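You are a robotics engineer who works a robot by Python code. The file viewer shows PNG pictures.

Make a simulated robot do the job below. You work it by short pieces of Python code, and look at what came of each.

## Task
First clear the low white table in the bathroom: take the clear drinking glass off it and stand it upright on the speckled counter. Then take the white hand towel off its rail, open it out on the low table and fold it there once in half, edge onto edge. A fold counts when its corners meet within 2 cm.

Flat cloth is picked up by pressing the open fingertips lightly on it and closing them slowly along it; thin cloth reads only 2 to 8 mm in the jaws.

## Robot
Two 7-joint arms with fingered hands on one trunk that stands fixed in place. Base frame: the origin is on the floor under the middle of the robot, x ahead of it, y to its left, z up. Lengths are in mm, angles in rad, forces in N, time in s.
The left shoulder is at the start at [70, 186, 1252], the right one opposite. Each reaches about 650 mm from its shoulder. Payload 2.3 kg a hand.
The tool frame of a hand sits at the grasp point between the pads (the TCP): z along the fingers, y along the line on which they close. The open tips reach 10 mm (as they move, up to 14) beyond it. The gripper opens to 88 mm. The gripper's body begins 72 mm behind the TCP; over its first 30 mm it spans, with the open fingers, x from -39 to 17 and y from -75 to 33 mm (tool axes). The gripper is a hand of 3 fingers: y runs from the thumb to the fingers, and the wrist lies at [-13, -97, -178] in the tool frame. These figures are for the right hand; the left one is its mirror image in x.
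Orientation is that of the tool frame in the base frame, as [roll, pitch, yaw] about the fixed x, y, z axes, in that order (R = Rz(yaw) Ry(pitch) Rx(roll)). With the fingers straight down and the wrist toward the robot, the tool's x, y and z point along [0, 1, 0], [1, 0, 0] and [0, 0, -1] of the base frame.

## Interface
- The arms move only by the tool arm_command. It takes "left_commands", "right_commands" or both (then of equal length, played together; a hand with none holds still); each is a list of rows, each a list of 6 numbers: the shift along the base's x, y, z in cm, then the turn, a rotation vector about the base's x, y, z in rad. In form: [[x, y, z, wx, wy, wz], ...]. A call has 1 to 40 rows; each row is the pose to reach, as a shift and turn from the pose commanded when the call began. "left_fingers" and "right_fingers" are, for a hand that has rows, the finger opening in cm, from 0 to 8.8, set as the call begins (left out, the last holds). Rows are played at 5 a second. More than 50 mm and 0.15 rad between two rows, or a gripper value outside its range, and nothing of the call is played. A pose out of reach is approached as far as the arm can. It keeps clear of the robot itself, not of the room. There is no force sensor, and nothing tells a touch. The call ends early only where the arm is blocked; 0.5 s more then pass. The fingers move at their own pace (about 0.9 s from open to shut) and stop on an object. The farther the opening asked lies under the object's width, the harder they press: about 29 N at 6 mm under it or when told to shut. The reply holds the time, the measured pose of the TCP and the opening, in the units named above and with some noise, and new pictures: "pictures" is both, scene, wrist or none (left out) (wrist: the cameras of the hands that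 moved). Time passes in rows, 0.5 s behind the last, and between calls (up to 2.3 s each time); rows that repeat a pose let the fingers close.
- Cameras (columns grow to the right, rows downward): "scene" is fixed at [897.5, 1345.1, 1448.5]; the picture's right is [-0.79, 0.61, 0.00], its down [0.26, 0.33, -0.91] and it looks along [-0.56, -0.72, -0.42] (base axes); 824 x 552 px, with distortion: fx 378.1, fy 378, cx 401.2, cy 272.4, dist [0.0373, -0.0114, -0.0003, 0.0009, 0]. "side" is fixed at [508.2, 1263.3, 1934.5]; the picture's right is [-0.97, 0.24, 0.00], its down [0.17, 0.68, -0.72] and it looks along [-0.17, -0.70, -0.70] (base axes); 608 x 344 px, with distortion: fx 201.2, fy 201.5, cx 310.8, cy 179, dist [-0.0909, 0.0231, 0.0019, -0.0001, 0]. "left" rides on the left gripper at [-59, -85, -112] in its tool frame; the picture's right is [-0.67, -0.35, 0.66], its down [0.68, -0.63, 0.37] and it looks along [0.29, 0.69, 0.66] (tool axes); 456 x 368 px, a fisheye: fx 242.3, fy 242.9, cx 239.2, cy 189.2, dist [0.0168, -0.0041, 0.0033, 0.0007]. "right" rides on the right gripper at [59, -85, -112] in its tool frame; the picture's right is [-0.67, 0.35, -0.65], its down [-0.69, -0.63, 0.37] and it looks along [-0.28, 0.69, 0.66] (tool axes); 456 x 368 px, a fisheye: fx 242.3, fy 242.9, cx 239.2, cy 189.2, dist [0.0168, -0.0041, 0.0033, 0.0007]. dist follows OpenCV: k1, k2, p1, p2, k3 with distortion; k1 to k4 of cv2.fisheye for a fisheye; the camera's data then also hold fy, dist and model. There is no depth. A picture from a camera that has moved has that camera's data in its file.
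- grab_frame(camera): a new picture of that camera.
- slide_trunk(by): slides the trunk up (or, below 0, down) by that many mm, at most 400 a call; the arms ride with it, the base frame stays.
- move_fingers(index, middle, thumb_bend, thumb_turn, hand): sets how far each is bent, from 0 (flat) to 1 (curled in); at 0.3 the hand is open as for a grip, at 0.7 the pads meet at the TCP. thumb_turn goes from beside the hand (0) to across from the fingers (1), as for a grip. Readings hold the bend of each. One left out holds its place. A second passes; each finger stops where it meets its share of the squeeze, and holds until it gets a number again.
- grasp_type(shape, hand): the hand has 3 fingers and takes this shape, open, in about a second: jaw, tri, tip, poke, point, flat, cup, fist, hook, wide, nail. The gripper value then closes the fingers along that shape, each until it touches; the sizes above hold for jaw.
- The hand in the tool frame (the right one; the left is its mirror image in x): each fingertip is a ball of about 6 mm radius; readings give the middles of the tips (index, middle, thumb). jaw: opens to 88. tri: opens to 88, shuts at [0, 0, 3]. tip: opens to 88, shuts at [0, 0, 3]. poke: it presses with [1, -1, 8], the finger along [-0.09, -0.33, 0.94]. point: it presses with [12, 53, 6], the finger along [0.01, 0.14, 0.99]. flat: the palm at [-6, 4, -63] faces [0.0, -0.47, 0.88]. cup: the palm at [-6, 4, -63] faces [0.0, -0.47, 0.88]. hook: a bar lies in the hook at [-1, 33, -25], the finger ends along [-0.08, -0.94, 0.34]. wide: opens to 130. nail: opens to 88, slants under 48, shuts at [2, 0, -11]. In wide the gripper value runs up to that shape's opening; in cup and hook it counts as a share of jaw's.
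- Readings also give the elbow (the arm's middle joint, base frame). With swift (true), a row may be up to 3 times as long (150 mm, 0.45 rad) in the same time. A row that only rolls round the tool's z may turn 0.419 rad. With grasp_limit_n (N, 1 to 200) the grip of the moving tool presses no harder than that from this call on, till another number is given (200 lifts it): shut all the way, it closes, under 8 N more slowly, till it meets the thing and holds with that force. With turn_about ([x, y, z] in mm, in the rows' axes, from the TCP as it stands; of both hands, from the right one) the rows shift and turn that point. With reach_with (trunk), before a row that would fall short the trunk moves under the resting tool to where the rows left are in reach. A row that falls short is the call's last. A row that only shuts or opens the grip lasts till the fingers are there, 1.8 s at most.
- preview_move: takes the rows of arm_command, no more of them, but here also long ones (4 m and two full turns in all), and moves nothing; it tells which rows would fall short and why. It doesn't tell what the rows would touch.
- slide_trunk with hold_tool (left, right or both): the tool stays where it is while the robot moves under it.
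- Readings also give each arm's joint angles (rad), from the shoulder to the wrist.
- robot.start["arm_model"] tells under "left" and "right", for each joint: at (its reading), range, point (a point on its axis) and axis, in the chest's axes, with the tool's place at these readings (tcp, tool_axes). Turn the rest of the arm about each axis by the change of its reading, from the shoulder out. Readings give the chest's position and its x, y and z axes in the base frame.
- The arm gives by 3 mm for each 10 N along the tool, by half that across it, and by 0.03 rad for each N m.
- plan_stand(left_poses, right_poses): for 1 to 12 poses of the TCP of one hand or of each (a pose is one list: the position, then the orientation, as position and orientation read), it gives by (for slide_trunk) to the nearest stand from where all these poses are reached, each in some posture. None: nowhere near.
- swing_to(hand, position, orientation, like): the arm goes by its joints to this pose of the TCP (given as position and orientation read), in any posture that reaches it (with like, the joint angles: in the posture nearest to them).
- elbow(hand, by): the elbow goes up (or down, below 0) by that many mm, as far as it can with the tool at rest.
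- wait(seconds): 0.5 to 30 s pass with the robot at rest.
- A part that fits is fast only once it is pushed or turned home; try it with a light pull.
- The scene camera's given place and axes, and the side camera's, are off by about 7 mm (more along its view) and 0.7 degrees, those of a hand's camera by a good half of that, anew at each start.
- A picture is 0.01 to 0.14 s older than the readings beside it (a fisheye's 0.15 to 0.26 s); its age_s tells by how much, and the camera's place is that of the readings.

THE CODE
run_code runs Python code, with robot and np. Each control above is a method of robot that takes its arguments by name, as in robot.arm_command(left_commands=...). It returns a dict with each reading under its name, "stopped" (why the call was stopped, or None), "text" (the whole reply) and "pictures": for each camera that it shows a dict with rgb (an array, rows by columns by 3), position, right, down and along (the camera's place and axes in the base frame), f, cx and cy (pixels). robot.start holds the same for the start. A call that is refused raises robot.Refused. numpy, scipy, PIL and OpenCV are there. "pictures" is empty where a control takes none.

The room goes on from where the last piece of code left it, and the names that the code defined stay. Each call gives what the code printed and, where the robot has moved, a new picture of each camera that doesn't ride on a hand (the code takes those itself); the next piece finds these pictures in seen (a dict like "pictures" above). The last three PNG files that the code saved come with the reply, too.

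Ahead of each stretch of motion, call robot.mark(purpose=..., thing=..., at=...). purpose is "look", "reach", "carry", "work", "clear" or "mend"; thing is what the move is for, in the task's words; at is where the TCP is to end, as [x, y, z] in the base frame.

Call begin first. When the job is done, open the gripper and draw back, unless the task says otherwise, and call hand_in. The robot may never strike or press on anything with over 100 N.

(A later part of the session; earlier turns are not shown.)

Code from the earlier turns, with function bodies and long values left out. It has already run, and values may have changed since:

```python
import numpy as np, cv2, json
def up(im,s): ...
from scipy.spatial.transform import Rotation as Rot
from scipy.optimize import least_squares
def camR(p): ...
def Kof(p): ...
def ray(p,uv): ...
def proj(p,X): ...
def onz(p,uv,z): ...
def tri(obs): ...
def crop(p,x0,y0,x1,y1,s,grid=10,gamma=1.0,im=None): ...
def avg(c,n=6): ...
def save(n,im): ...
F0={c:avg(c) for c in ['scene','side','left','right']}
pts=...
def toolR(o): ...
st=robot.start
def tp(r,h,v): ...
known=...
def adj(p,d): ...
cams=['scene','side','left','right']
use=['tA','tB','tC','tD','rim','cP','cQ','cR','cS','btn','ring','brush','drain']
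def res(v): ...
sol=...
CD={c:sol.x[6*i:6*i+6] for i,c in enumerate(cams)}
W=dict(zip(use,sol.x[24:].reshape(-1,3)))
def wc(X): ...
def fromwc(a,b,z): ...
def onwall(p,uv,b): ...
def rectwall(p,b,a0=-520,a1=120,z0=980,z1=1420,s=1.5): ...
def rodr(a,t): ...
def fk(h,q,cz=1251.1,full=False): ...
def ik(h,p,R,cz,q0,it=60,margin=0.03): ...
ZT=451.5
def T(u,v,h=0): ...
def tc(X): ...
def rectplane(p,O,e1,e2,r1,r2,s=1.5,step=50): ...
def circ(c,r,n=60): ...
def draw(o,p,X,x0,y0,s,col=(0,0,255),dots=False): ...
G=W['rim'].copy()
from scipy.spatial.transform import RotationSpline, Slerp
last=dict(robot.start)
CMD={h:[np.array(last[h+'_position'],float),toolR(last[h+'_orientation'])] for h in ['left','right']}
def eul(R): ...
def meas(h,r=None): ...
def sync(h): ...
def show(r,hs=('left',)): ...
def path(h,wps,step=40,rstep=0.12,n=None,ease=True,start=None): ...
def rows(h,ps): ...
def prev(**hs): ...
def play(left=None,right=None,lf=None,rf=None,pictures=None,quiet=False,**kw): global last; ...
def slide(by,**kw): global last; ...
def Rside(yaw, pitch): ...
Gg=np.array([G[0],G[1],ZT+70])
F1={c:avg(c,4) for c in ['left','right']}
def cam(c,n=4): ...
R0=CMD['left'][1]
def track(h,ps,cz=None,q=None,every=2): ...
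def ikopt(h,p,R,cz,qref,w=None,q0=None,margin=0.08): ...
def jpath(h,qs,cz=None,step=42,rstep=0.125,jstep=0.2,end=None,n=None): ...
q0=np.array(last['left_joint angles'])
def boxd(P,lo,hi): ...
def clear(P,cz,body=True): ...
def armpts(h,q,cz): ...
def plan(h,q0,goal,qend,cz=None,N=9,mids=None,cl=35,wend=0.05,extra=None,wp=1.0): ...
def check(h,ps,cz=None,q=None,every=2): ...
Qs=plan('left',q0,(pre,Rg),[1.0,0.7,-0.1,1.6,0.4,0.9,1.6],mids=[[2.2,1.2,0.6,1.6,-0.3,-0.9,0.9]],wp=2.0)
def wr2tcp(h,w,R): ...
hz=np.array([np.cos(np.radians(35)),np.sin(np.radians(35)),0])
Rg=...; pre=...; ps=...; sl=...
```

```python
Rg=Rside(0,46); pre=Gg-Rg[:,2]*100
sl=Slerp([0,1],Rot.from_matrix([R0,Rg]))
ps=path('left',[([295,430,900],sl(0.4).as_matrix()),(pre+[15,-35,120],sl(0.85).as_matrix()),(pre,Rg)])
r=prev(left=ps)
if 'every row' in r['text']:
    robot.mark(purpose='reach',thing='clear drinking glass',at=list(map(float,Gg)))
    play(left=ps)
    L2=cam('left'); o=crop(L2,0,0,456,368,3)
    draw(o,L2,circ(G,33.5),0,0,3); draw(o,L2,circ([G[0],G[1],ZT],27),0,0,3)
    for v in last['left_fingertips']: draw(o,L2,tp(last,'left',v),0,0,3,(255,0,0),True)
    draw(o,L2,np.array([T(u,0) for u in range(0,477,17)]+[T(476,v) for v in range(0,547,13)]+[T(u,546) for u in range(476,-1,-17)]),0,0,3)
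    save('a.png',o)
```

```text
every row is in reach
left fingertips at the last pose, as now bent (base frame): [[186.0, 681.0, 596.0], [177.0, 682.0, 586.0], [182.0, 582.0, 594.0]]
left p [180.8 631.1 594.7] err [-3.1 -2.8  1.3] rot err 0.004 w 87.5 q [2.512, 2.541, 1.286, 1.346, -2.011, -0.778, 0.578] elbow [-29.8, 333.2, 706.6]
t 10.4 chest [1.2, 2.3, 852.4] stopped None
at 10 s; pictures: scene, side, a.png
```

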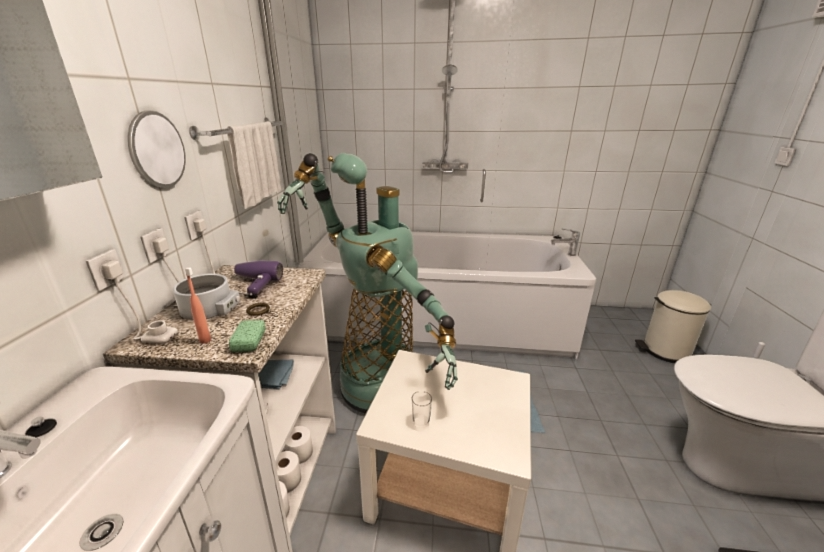

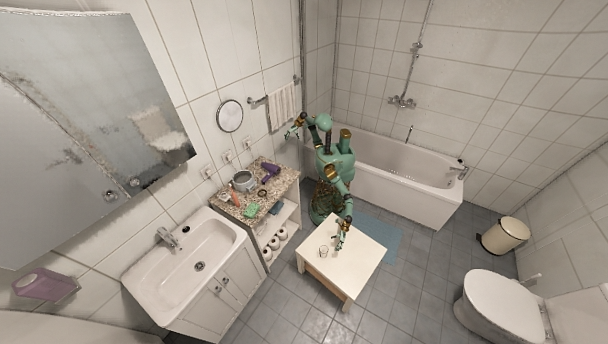

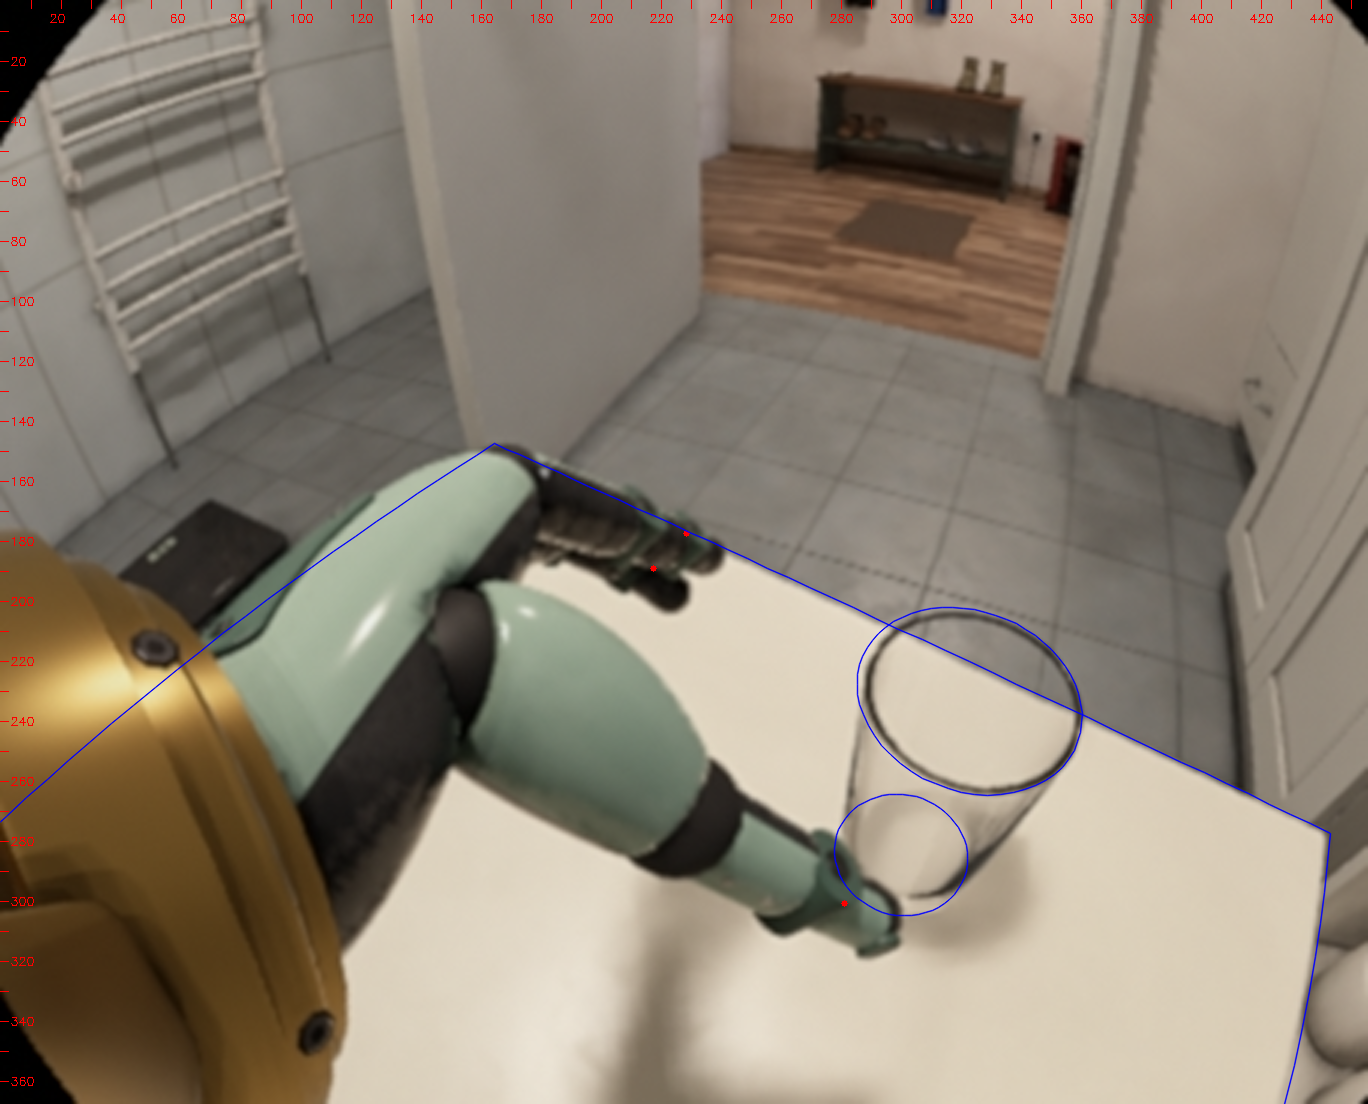

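```python
S2=cam('scene',6); D2=cam('side',6); r2=dict(last)
o=crop(S2,400,305,480,435,8)
o2=crop(D2,305,205,365,270,16)
for v in last['left_fingertips']+[[13,-97,-178]]:
    draw(o,S2,tp(last,'left',v),400,305,8,(255,0,0),True); draw(o2,D2,tp(last,'left',v),305,205,16,(255,0,0),True)
save('a.png',np.hstack([o,o2]))
o=crop(L2,190,150,370,330,6)
for v in last['left_fingertips']:
    X=tp(last,'left',v); uv=(proj(L2,X)-[190,150]+.5)*6; cv2.circle(o,tuple(int(a) for a in uv),int(6*242*6/np.linalg.norm(X-L2['position'])),(255,0,0),1)
save('b.png',o); print(last['left_fingertips'])
```

```text
[[-4.7, 49.3, 1.9], [8.7, 50.3, 2.9], [0.6, -49.7, 0.8]]
at 10 s; pictures: a.png, b.png
```

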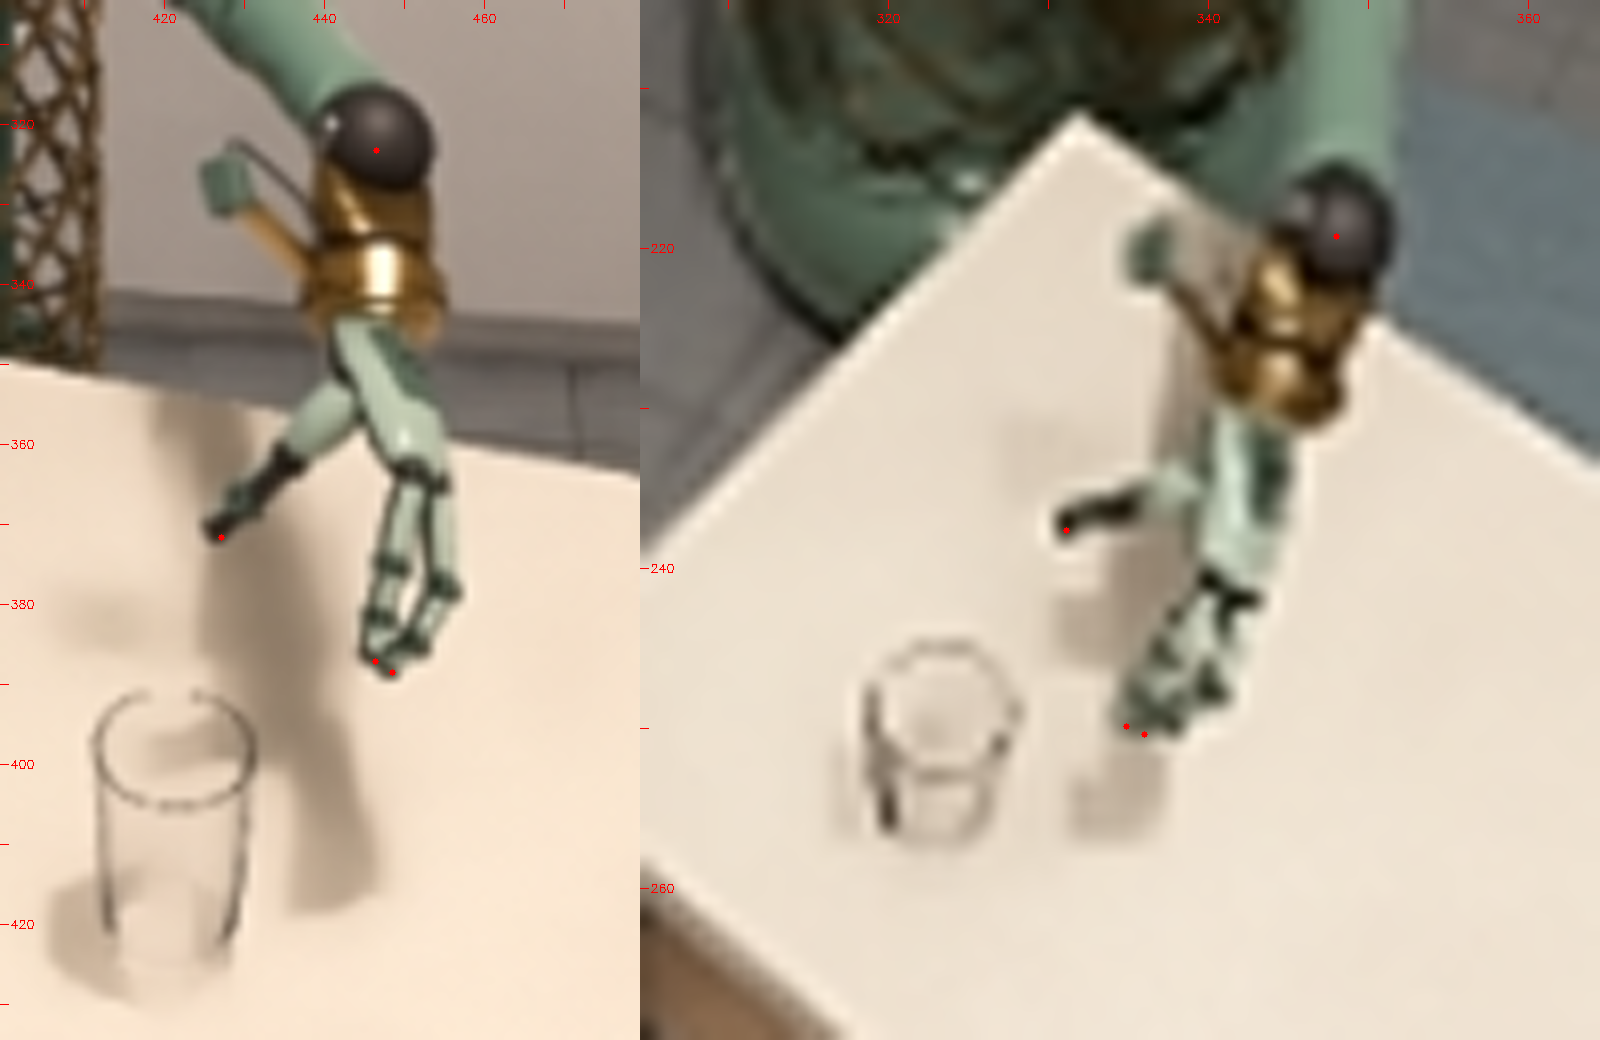

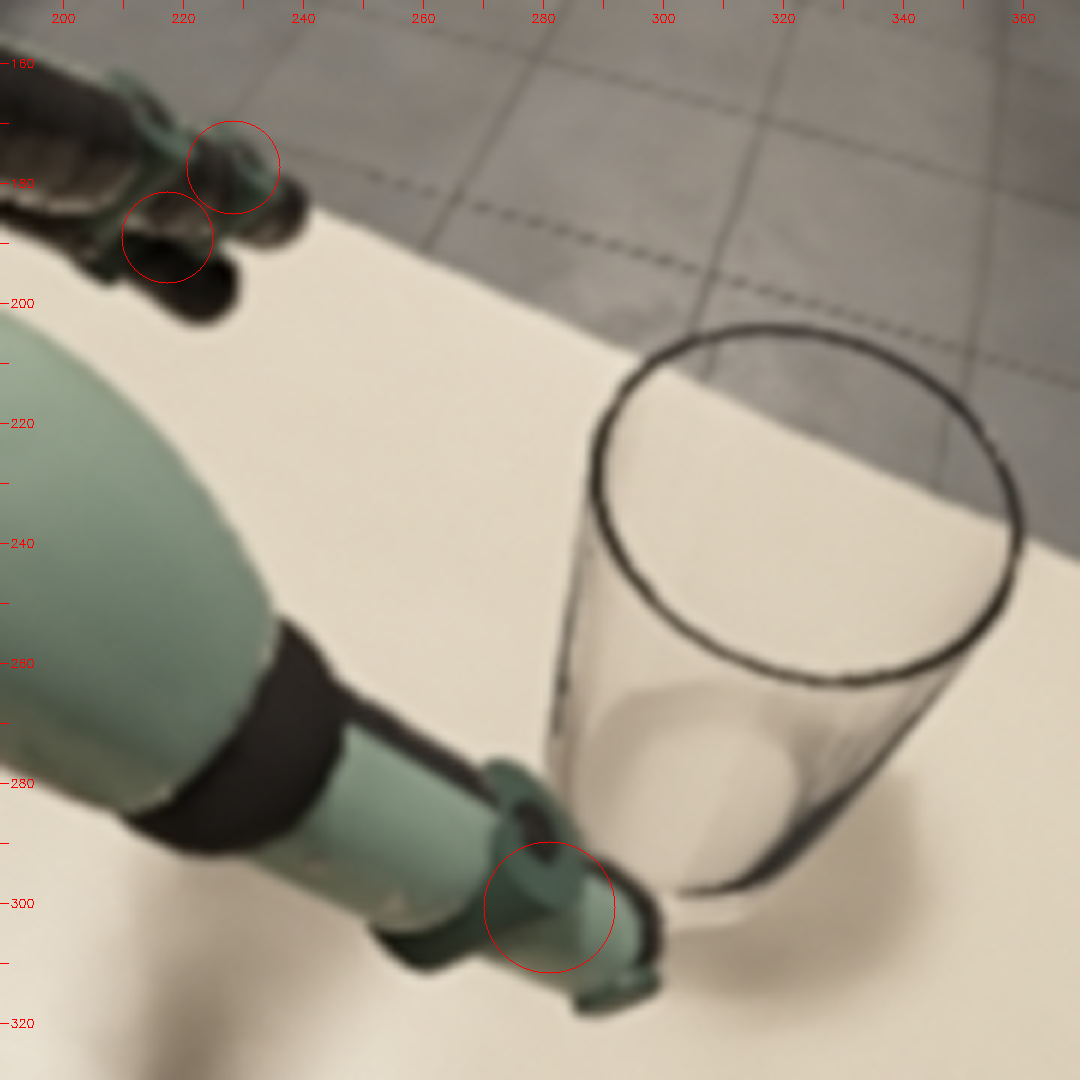

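```python
def raw(p,c):  # undo adj
    d=CD[c]; R2=camR(p); R=R2@Rot.from_rotvec(d[3:]).as_matrix().T; q=dict(p); q['position']=p['position']-R@d[:3]; q['right'],q['down'],q['along']=R.T; return q
L2r=raw(L2,'left'); L1r=F1['left']; R1r=F1['right']
save('a.png',np.hstack([crop(F0['right'],225,150,305,230,8),crop(F0['right'],170,270,250,350,8),crop(L2r,376,230,456,310,8)]))
save('b.png',np.hstack([crop(L1r,250,20,430,260,5),crop(R1r,10,10,280,250,5)]))
```

```text
at 10 s; pictures: a.png
```

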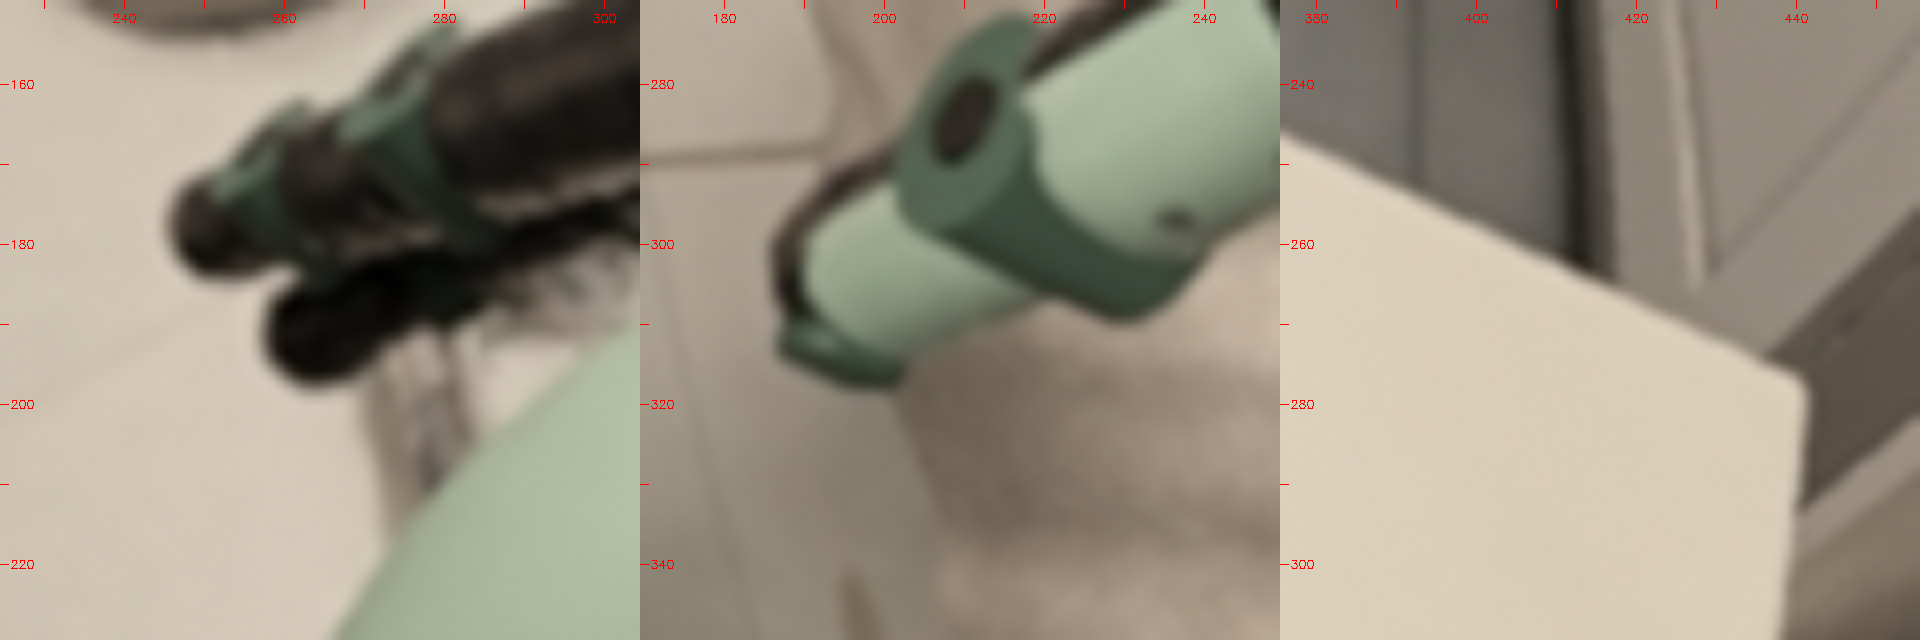

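```python
V={'scene':('scene',F0['scene']),'side':('side',F0['side']),'left':('left',F0['left']),'right':('right',F0['right']),'L1':('left',L1r),'R1':('right',R1r),'L2':('left',L2r)}
pts2={k:dict(pts[k]) for k in use}
pts2['cP'].update(L1=(402.3,241.8),R1=(25.3,183.8)); pts2['cQ'].update(L1=(383.8,39.8)); pts2['btn'].update(L1=(289.3,131.8),R1=(149.3,74.3)); pts2['ring'].update(R1=(117.3,34.8)); pts2['tB'].update(L1=(411.3,355.3)); pts2['tA'].update(L2=(441.5,277.3))
known2=list(known)+[(tp(r2,'left',[13,-97,-178]),{'scene':(446.9,321.9),'side':(348.1,218.4)},0.8),(tp(r2,'left',r2['left_fingertips'][2]),{'scene':(426.6,370.4),'side':(331.2,237.3)},0.6)]
for v,uv in zip(r2['left_fingertips'],[(233.8,184),(222.5,196.3),(290.5,303)]): known2.append((tp(r2,'left',v),{'L2':uv},1.2))
for v,uv in zip(st['right_fingertips'],[(252.5,177.8),(264.2,191),(195.5,302.5)]): known2.append((tp(st,'right',v),{'right':uv},1.2))
rimuv=np.array([(597,470),(780,329),(1019,530),(840,682),(690,620),(930,385),(650,372),(960,650)])/6-0.5+[190,150]
def res2(v):
    r=[];d={c:v[6*i:6*i+6] for i,c in enumerate(cams)}
    for i,c in enumerate(cams):
        sc=1 if i<2 else 0.7; r+=list(d[c][:3]/(np.array([5,5,7])*sc))+list(d[c][3:]/(0.008*sc))
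    C={k:adj(p,d[c]) for k,(c,p) in V.items()}
    X=dict(zip(use,v[25:].reshape(-1,3)))
    for k in use:
        for c,uv in pts2[k].items(): r+=list((proj(C[c],X[k])-uv)/0.6)
    for Xk,o,s in known2:
        for c,uv in o.items(): r+=list((proj(C[c],Xk)-uv)/s)
    for g in (['tA','tB','tC','tD'],['cP','cQ','cR','cS']):
        z=np.array([X[k][2] for k in g]); r+=list((z-z.mean())/0.3)
        a,b,c,dd=[X[k] for k in g]
        r+=list((a+c-b-dd)[:2]/1); r.append((np.linalg.norm(a-c)-np.linalg.norm(b-dd))/1)
    r+=list((np.linalg.norm(onz(C['L2'],rimuv,X['rim'][2])-X['rim'],axis=1)-v[24])/0.7); r.append((v[24]-32)/1)
    for uv,k in [((376,246),'tD'),((416,265),'tD'),((438,309),'tB')]:
        e=X[k]-X['tA']; e/=np.linalg.norm(e); r.append(np.cross(onz(C['L2'],uv,X['tA'][2])-X['tA'],e)[2]/1.2)
    return np.array(r)
x0=np.r_[sol.x[:24],32,sol.x[24:]]
sol2=least_squares(res2,x0,x_scale=np.r_[np.tile([1,1,1,.001,.001,.001],4),np.ones(len(x0)-24)],loss='soft_l1')
CD2={c:sol2.x[6*i:6*i+6] for i,c in enumerate(cams)}; W2=dict(zip(use,sol2.x[25:].reshape(-1,3)))
for c in cams: print(c,CD2[c][:3],np.degrees(CD2[c][3:]).round(2).tolist())
C={k:adj(p,CD2[c]) for k,(c,p) in V.items()}
for k in use: print(k,W2[k],W2[k]-W[k],{c:(proj(C[c],W2[k])-uv).round(1).tolist() for c,uv in pts2[k].items()})
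for X,o,s in known2: print(X,{c:proj(C[c],X)-uv for c,uv in o.items()})
print(sol2.x[24])
```

```text
scene [  1.9  -3.4 -11.1] [-0.23, 0.33, 0.37]
side [0.4 1.4 5.2] [-0.68, 0.07, 0.03]
left [-5.8 -4.9  0.3] [-0.71, 0.08, 0.17]
right [-1.5  0.6  4.1] [-0.2, -0.03, -0.13]
tA [453.9 540.5 447.8] [ 2.7  3.1 -3.7] {'scene': [-0.4, 0.2], 'side': [-0.0, -0.4], 'left': [-0.3, -0.2], 'right': [0.3, 0.1], 'L2': [0.0, -0.1]}
tB [ 60.7 268.  447.8] [ 0.6  1.2 -3.8] {'scene': [0.0, 0.1], 'side': [-0.1, -0.0], 'left': [-0.1, -0.3], 'L1': [-0.3, 11.9]}
tC [-251.3  718.9  447.8] [-1.4  2.5 -3.8] {'scene': [-0.1, -0.2], 'side': [0.1, -0.5]}
tD [142.1 991.1 447.8] [ 0.3  4.7 -3.7] {'scene': [0.1, -0.1], 'side': [0.1, 0.1]}
rim [254.4 638.7 554. ] [ 1.1  4.8 -1.8] {'scene': [0.2, -0.0], 'side': [0.2, 0.1], 'left': [-0.0, -0.0]}
cP [300.7 109.8 847.9] [ 2.4  0.9 -3.1] {'scene': [-0.1, 0.3], 'side': [0.1, 0.1], 'left': [-0.9, -0.7], 'right': [0.0, -0.2], 'L1': [-0.6, -1.4], 'R1': [-0.9, 0.3]}
cQ [ 597.8 -181.3  847.9] [ 1.2 -0.4 -3.2] {'scene': [1.2, 0.1], 'side': [0.4, 0.4], 'left': [0.2, 0.0], 'right': [0.1, 1.1], 'L1': [0.0, -1.4]}
cR [1003.   231.2  848. ] [ 4.5  1.3 -3.1] {'scene': [0.0, 0.7], 'side': [-0.9, 0.1]}
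cS [706.8 522.6 847.9] [ 1.9  2.1 -3. ] {'scene': [0.7, -0.3], 'left': [1.1, 1.4], 'right': [1.0, -0.6]}
btn [551.7 122.3 897.4] [ 2.8  0.5 -2.2] {'scene': [-0.2, -0.1], 'side': [-0.1, 0.2], 'left': [0.1, 0.3], 'right': [0.1, -0.0], 'L1': [-0.1, -0.2], 'R1': [-0.2, 0.1]}
ring [615.  262.8 856.6] [ 2.9  1.6 -1.2] {'scene': [-0.0, -0.2], 'side': [0.0, 0.0], 'left': [-0.1, 0.1], 'right': [0.0, -0.4], 'R1': [-0.1, 0.4]}
brush [ 781.9  338.1 1060.3] [ 2.9  0.3 -1.7] {'scene': [-0.4, -0.2], 'side': [-0.3, -0.2], 'left': [1.5, 1.0], 'right': [-0.2, -0.2]}
drain [1065.   634.1  698.8] [ 4.5  2.7 -3. ] {'scene': [-0.2, -0.0], 'side': [-0.0, -0.3], 'left': [0.0, 0.5], 'right': [-0.2, 0.1]}
[ 265.6  190.3 1474.8] {'scene': array([-0.4, -1. ]), 'side': array([-0.2,  0.2])}
[ 272.5  -64.9 1453.1] {'scene': array([-0.1, -1.2])}
[ 218.4  202.6 1653.7] {'scene': array([0.1, 2. ]), 'side': array([0. , 0.9])}
[ 225.3  -77.7 1632.2] {'scene': array([0.5, 0.9]), 'side': array([0.4, 0.5])}
[ 120.6  244.5 1467.5] {'scene': array([ 1. , -0.4]), 'side': array([ 0.6, -0.4])}
[ 135.4 -188.3 1473. ] {'scene': array([ 0.4, -2.1])}
[ 47.4 533.9 713.1] {'scene': array([-0.7,  0.4]), 'side': array([-0.1,  0.4])}
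[180.9 581.4 593.5] {'scene': array([ 0.2, -0. ]), 'side': array([-0. , -0.2])}
[185.6 680.4 596.8] {'L2': array([ 0.8, -0.6])}
[176.6 681.4 586.7] {'L2': array([ 1.1, -1.5])}
[180.9 581.4 593.5] {'L2': array([-0.8,  3.4])}
[ 371.3  -60.2 1452. ] {'right': array([-0.5,  0.5])}
[ 372.4  -74.5 1451.3] {'right': array([-0.3, -0.2])}
[ 272.5  -64.9 1453.1] {'right': array([ 1.8, -0.9])}
32.25232019561551
at 10 s; pictures: none, as the robot has not moved
```

```python
CD=CD2; W=W2
wd=(W['cR']-W['cQ']+W['cS']-W['cP']); wd[2]=0; wd/=np.linalg.norm(wd); wn=np.array([-wd[1],wd[0],0]); Q=W['cQ'].copy(); Q[2]=0
tu=W['tA']-W['tB']+W['tD']-W['tC']; tu[2]=0; tu/=np.linalg.norm(tu); tv=np.array([-tu[1],tu[0],0]); TB=W['tB'].copy(); TB[2]=0; ZT=448.0; ZC=848.0
print(tc(W['tD']))
G=W['rim'].copy(); Gg=np.array([G[0],G[1]-0.5,ZT+73])
sync('left')
ps=path('left',[(Gg,Rg)],step=25)
r=prev(left=ps)
robot.mark(purpose='reach',thing='clear drinking glass',at=list(map(float,Gg)))
play(left=ps)
La=cam('left',2)
if np.linalg.norm(meas('left')[0]-Gg)<5:
    play(left=[tuple(CMD['left'])]*2,lf=45,grasp_limit_n=15)
    print(last['left_fingertips'])
Lb=cam('left',2); Sb=cam('scene',3)
save('a.png',np.hstack([crop(La,120,100,400,368,3),crop(Lb,120,100,400,368,3)]))
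save('b.png',crop(Sb,390,340,460,440,8))
```

```text
[478.6 548.1  -0.2]
every row is in reach
left fingertips at the last pose, as now bent (base frame): [[260.0, 688.0, 523.0], [251.0, 689.0, 512.0], [256.0, 589.0, 520.0]]
left p [254.7 638.5 520.3] err [ 0.3  0.3 -0.7] rot err 0.007 w 87.5 q [2.723, 2.318, 0.719, 0.915, -1.834, -0.368, 0.571] elbow [28.0, 363.6, 713.0]
t 12.1 chest [2.0, 1.6, 851.6] stopped None
left p [254.8 638.5 520. ] err [ 0.4  0.3 -1. ] rot err 0.007 w 58.1 q [2.723, 2.318, 0.719, 0.915, -1.836, -0.37, 0.571] elbow [28.0, 363.6, 713.0]
t 13.4 chest [2.1, 1.8, 851.6] stopped None
[[-4.9, 34.1, 4.3], [8.8, 35.3, 2.5], [-0.5, -34.5, 3.1]]
at 13 s; pictures: scene, side, a.png, b.png
```

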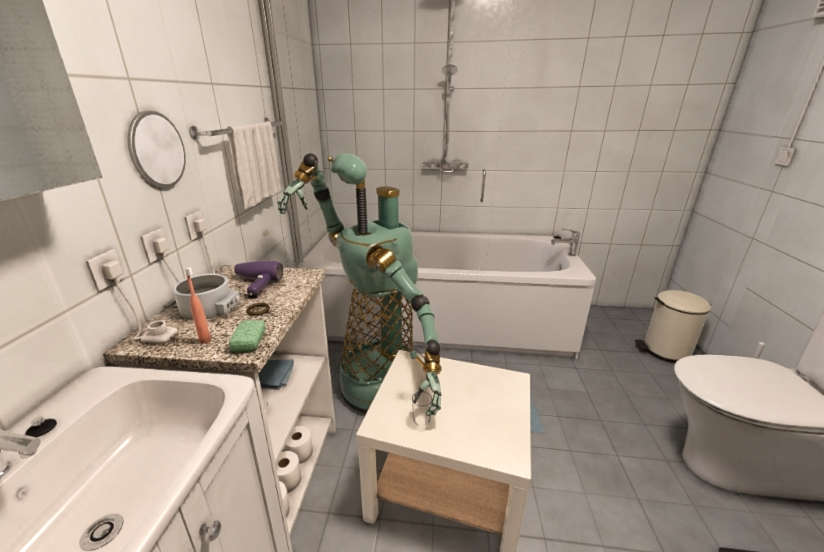

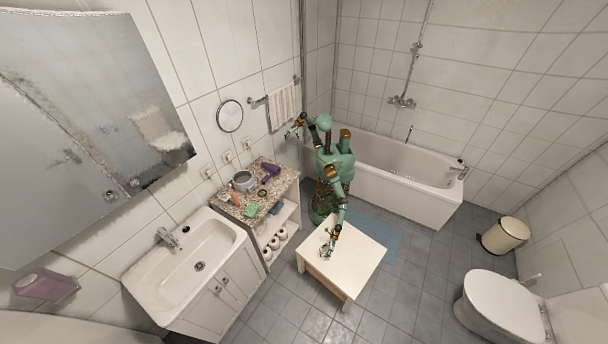

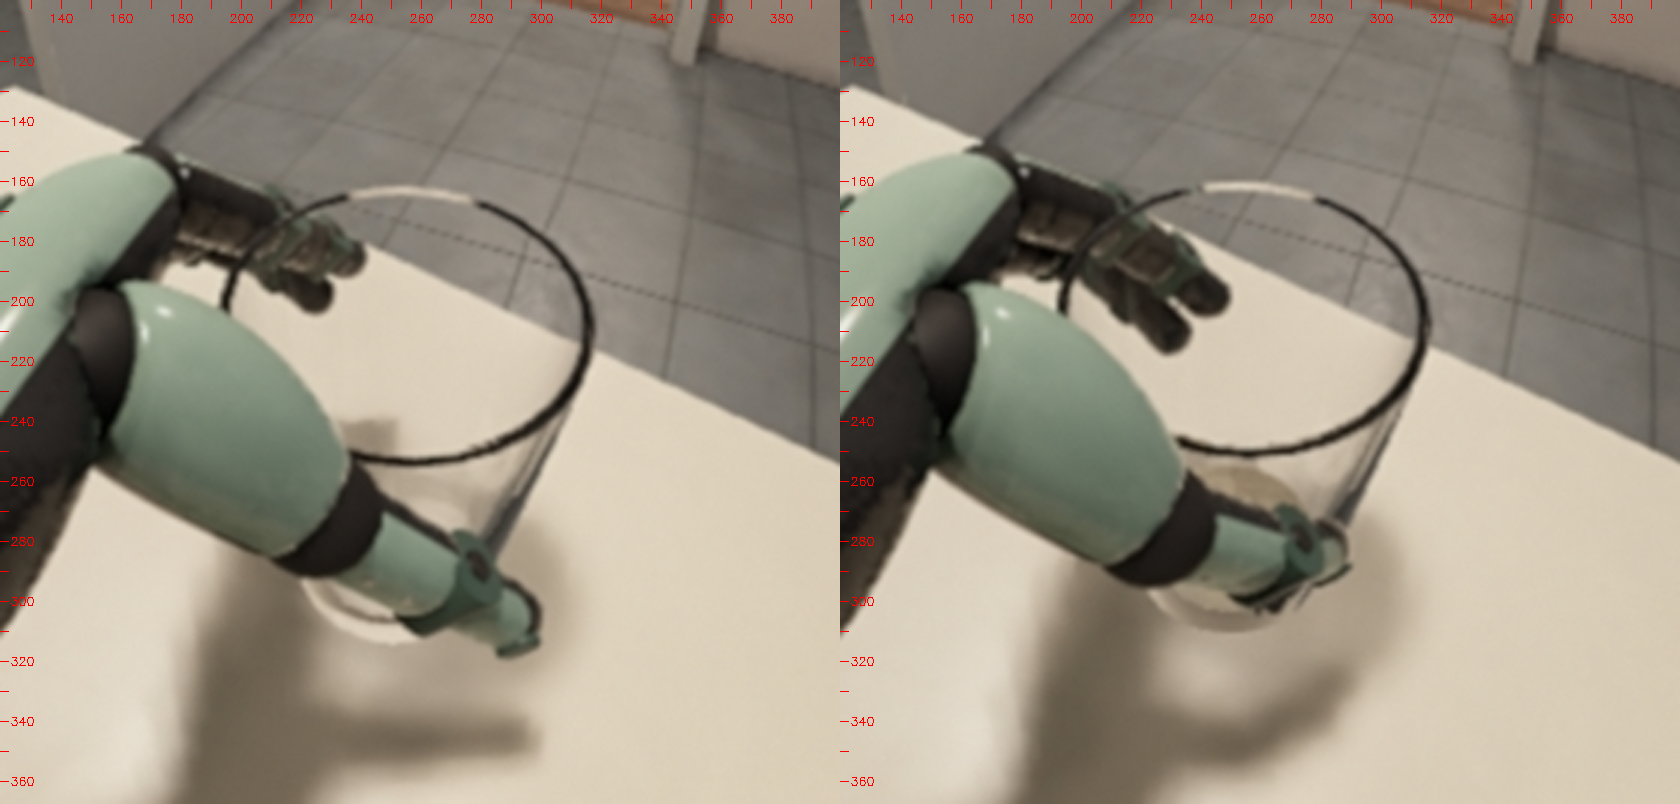

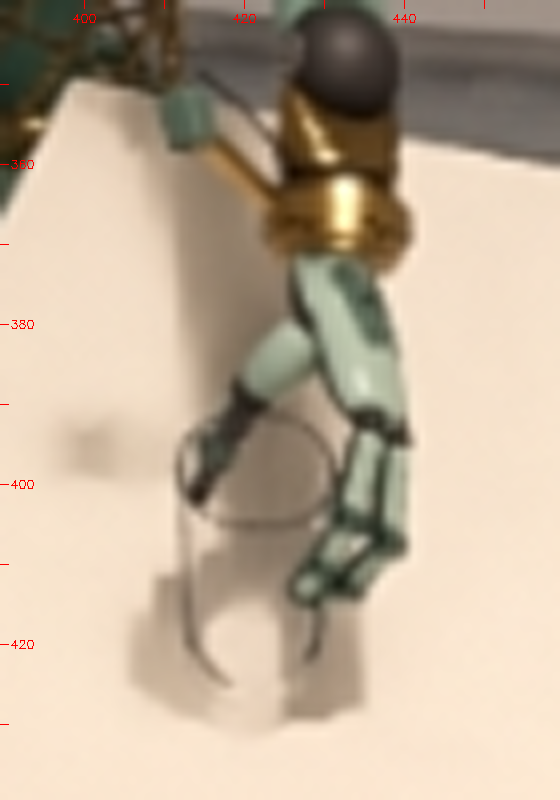

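```python
EXTRA=[]
Gp=fromwc(205,347,ZC+72); print(Gp)
for yw in (-40,-55):
    Rp=Rside(yw,46)
    ps=path('left',[(Gg+[2,0,70],Rg),([310,570,800],Rside(yw*0.35,46)),([390,400,965],Rside(yw*0.75,46)),(Gp+[-10,15,55],Rp),(Gp+[0,0,14],Rp)])
    print(len(ps)); prev(left=ps); qq=check('left',ps,every=2)
    print([wc(p)[1:].round(0).tolist() for p,R in ps[8:]])
```

```text
[494.1 208.2 920. ]
22
every row is in reach
left fingertips at the last pose, as now bent (base frame): [[521.0, 231.0, 934.0], [514.0, 238.0, 925.0], [474.0, 181.0, 932.0]]
1 [255. 638. 540.] [2.64, 2.3, 0.76, 1.01, -1.93, -0.4, 0.73] e 0 0.00 elb [ 17. 367. 720.] clear 80 (0)
3 [259. 637. 618.] [2.39, 2.25, 1.01, 1.29, -2.04, -0.6, 0.99] e 0 0.00 elb [ -8. 377. 750.] clear 158 (0)
5 [274. 619. 692.] [2.26, 2.18, 1.26, 1.46, -1.99, -0.83, 1.02] e 0 0.00 elb [-13. 386. 774.] clear 196 (8)
7 [296. 590. 761.] [2.2, 2.08, 1.47, 1.57, -1.95, -1.06, 1.07] e 0 0.00 elb [ -3. 397. 795.] clear 207 (8)
9 [319. 554. 827.] [2.2, 1.93, 1.66, 1.6, -1.91, -1.29, 1.11] e 0 0.00 elb [ 21. 408. 818.] clear 219 (8)
11 [340. 511. 888.] [2.22, 1.74, 1.81, 1.6, -1.9, -1.51, 1.17] e 0 0.00 elb [ 53. 415. 846.] clear 221 (1)
13 [363. 457. 939.] [2.27, 1.53, 1.89, 1.57, -1.89, -1.68, 1.26] e 0 0.00 elb [ 90. 414. 878.] clear 187 (1)
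15 [394. 392. 966.] [2.27, 1.34, 1.89, 1.59, -1.86, -1.72, 1.4] e 0 0.00 elb [122. 404. 905.] clear 150 (1)
17 [429. 323. 971.] [2.23, 1.17, 1.87, 1.63, -1.85, -1.69, 1.58] e 0 0.00 elb [153. 388. 925.] clear 114 (1)
19 [466. 254. 974.] [2.19, 0.95, 1.84, 1.58, -1.87, -1.64, 1.71] e 0 0.00 elb [189. 359. 944.] clear 99 (1)
21 [492. 211. 947.] [2.1, 0.87, 1.8, 1.62, -1.92, -1.56, 1.82] e 0 0.00 elb [210. 346. 940.] clear 52 (1)
22 [494. 208. 934.] [2.07, 0.88, 1.79, 1.66, -1.94, -1.54, 1.86] e 0 0.00 elb [210. 348. 934.] clear 48 (1)
min clear 48
[[715.0, 827.0], [692.0, 858.0], [669.0, 888.0], [643.0, 915.0], [615.0, 939.0], [583.0, 958.0], [547.0, 966.0], [510.0, 969.0], [473.0, 971.0], [436.0, 973.0], [399.0, 974.0], [362.0, 974.0], [350.0, 947.0], [347.0, 934.0]]
22
every row is in reach
left fingertips at the last pose, as now bent (base frame): [[526.0, 223.0, 934.0], [521.0, 233.0, 925.0], [467.0, 187.0, 932.0]]
1 [255. 638. 540.] [2.64, 2.3, 0.76, 1.01, -1.93, -0.4, 0.73] e 0 0.00 elb [ 17. 367. 720.] clear 80 (0)
3 [259. 637. 618.] [2.39, 2.24, 1.01, 1.28, -2.01, -0.6, 0.96] e 0 0.00 elb [ -7. 378. 751.] clear 158 (0)
5 [274. 619. 692.] [2.25, 2.17, 1.27, 1.41, -1.91, -0.82, 0.92] e 0 0.00 elb [-11. 387. 777.] clear 198 (8)
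7 [296. 590. 761.] [2.19, 2.07, 1.49, 1.5, -1.85, -1.05, 0.93] e 0 0.00 elb [ -1. 398. 798.] clear 208 (8)
9 [319. 554. 827.] [2.18, 1.91, 1.68, 1.5, -1.8, -1.28, 0.94] e 0 0.00 elb [ 24. 409. 822.] clear 220 (8)
11 [340. 511. 888.] [2.21, 1.73, 1.83, 1.48, -1.78, -1.49, 0.98] e 0 0.00 elb [ 56. 415. 848.] clear 227 (1)
13 [363. 457. 939.] [2.26, 1.52, 1.91, 1.44, -1.77, -1.64, 1.04] e 0 0.00 elb [ 92. 413. 879.] clear 194 (1)
15 [394. 392. 966.] [2.26, 1.35, 1.92, 1.45, -1.72, -1.65, 1.15] e 0 0.00 elb [121. 404. 903.] clear 157 (1)
17 [429. 323. 971.] [2.21, 1.2, 1.89, 1.51, -1.69, -1.59, 1.31] e 0 0.00 elb [149. 391. 919.] clear 115 (0)
19 [466. 254. 974.] [2.16, 1.01, 1.87, 1.47, -1.7, -1.51, 1.41] e 0 0.00 elb [183. 368. 936.] clear 96 (0)
21 [492. 211. 947.] [2.07, 0.94, 1.84, 1.52, -1.74, -1.39, 1.49] e 0 0.00 elb [202. 357. 930.] clear 44 (0)
22 [494. 208. 934.] [2.03, 0.96, 1.83, 1.57, -1.75, -1.36, 1.52] e 0 0.00 elb [202. 360. 924.] clear 41 (0)
min clear 41
[[715.0, 827.0], [692.0, 858.0], [669.0, 888.0], [643.0, 915.0], [615.0, 939.0], [583.0, 958.0], [547.0, 966.0], [510.0, 969.0], [473.0, 971.0], [436.0, 973.0], [399.0, 974.0], [362.0, 974.0], [350.0, 947.0], [347.0, 934.0]]
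at 13 s; pictures: scene, side
```

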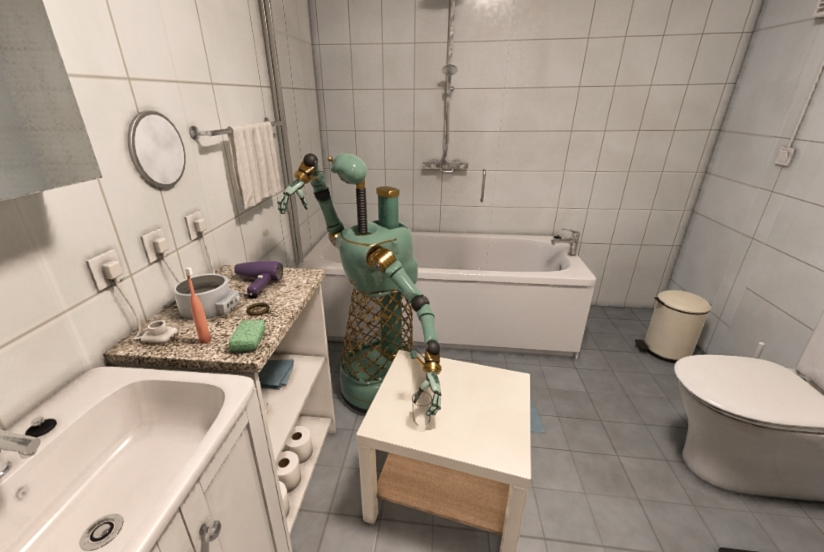

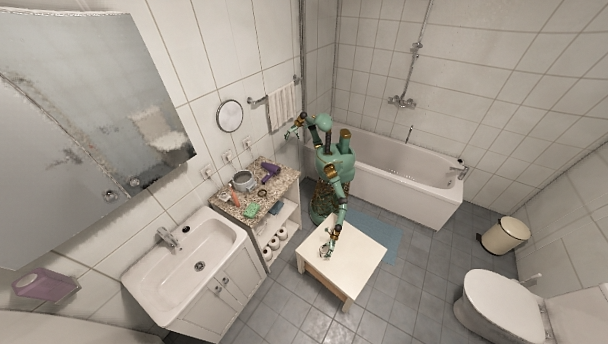

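```python
yw=-45; Rp=Rside(yw,46)
ps=path('left',[(Gg+[2,0,70],Rg),([310,570,800],Rside(yw*0.35,46)),([390,400,965],Rside(yw*0.75,46)),(Gp+[-10,15,55],Rp),(Gp+[0,0,16],Rp)],step=36)
robot.mark(purpose='carry',thing='clear drinking glass',at=list(map(float,Gp)))
play(left=ps)
Lc=cam('left',2); Sc=cam('scene',4)
o=crop(Sc,225,215,335,325,8); p=meas('left')[0]
draw(o,Sc,circ(p+[0,0,34],32.5),225,215,8); draw(o,Sc,circ(p-[0,0,72],26),225,215,8)
save('a.png',np.hstack([crop(Lb,120,100,400,368,3),crop(Lc,120,100,400,368,3)])); save('b.png',o)
```

```text
left p [495.6 208.7 935.5] err [ 1.5  0.5 -0.5] rot err 0.010 w 56.8 q [2.115, 0.916, 1.745, 1.646, -1.859, -1.459, 1.773] elbow [203.4, 353.6, 934.2]
t 18.7 chest [3.2, 0.4, 853.0] stopped None
at 19 s; pictures: scene, side, a.png, b.png
```

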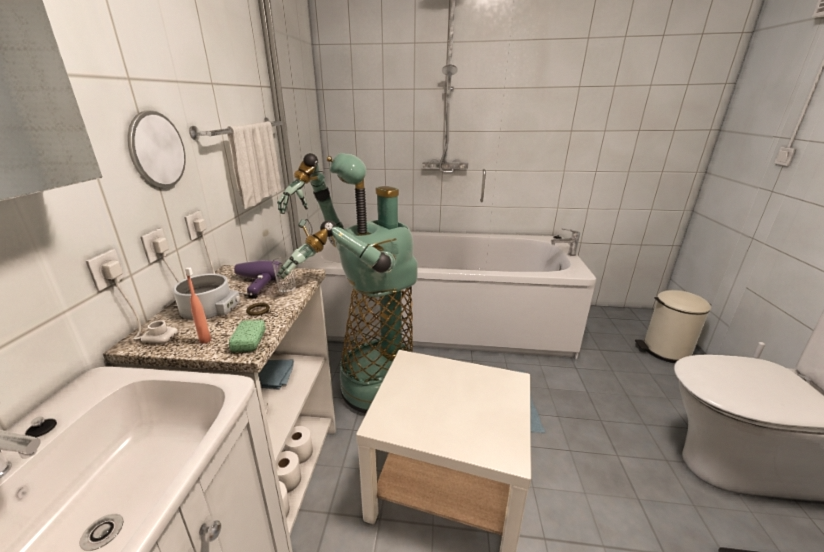

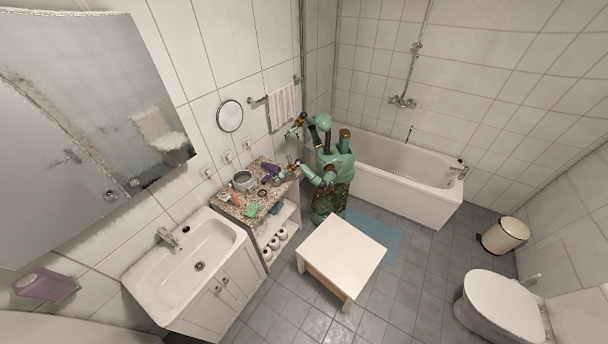

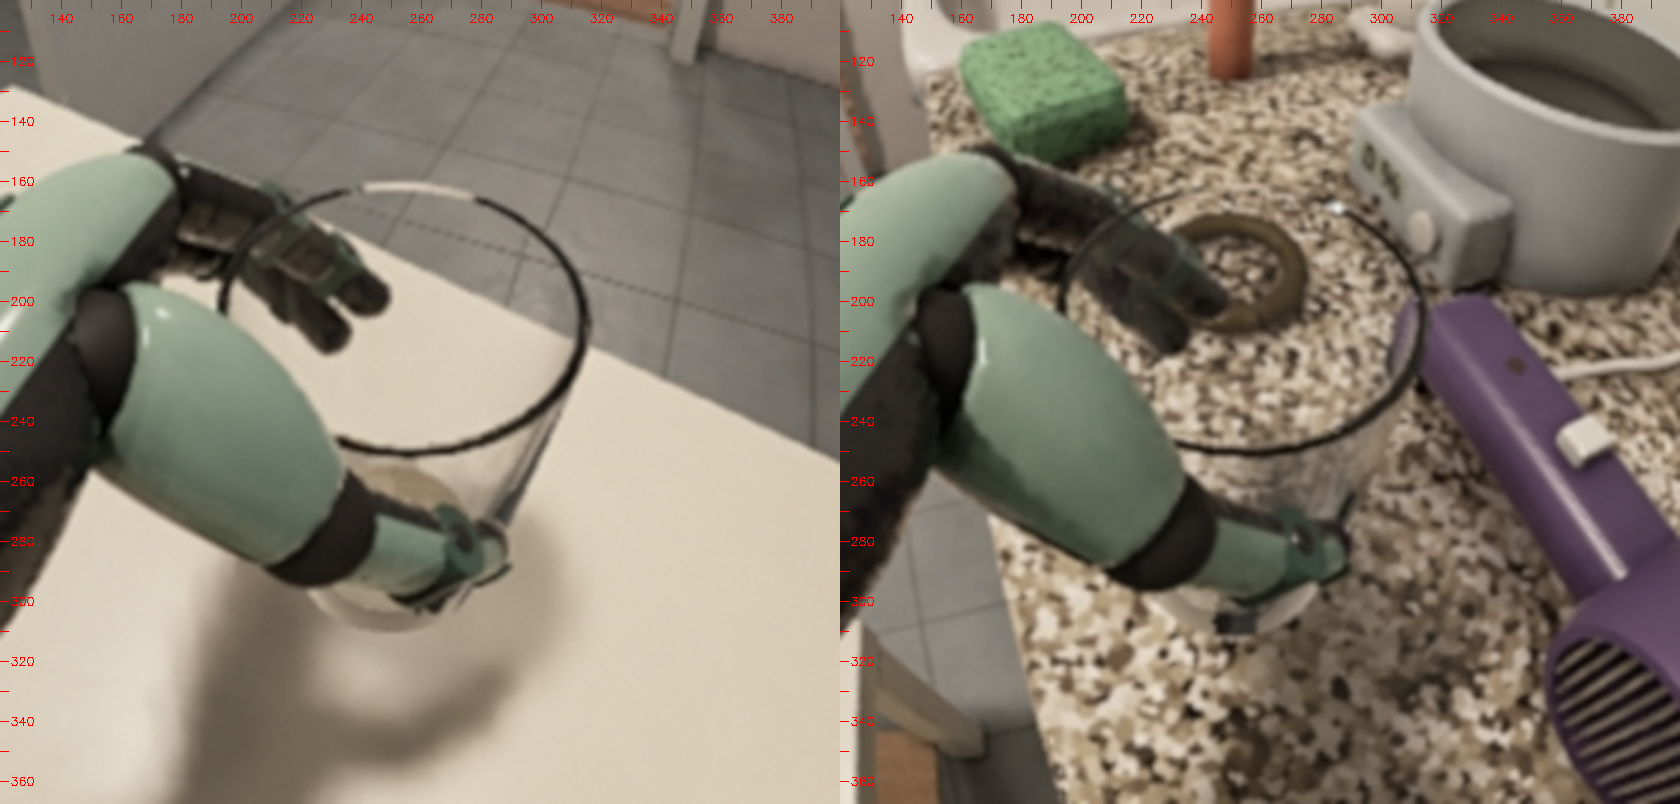

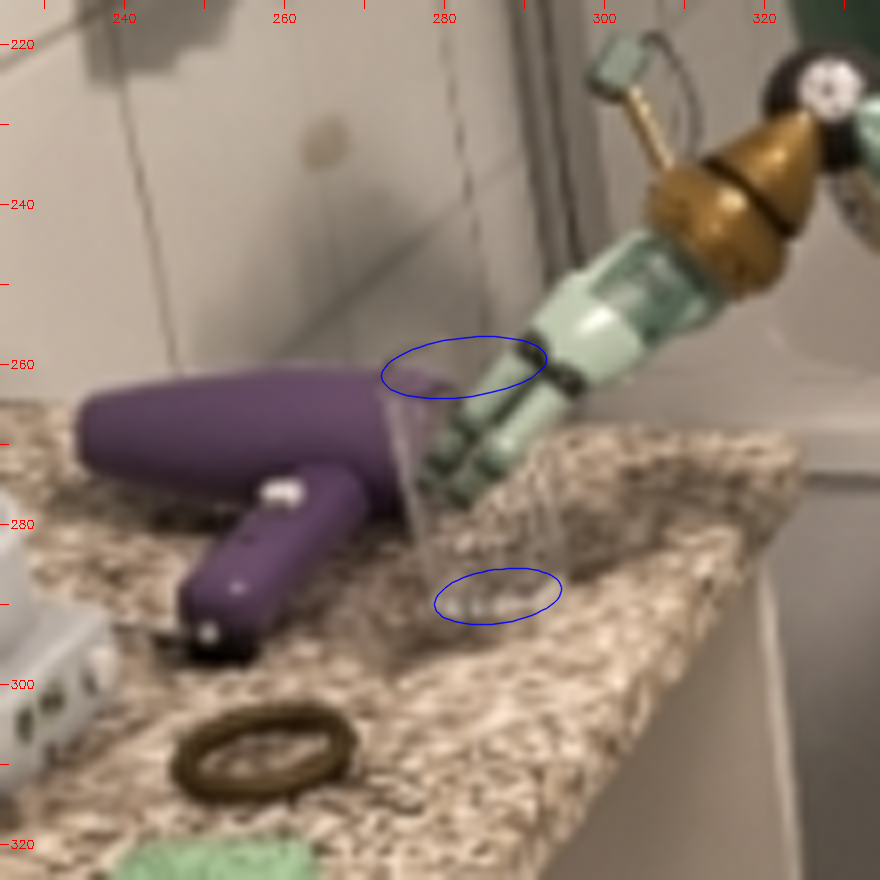

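```python
p0=CMD['left'][0].copy()
play(left=[(p0-[0,0,d],Rp) for d in (7,12,15,17)])
Ld=cam('left',2)
save('a.png',np.hstack([crop(Lc,120,100,400,368,3),crop(Ld,120,100,400,368,3)]))
```

```text
left p [495.7 209.9 920.4] err [1.6 1.7 1.4] rot err 0.010 w 56.8 q [2.087, 0.953, 1.726, 1.707, -1.878, -1.426, 1.806] elbow [200.1, 361.5, 929.1]
t 20.0 chest [2.8, 0.2, 853.0] stopped None
at 20 s; pictures: scene, side, a.png
```

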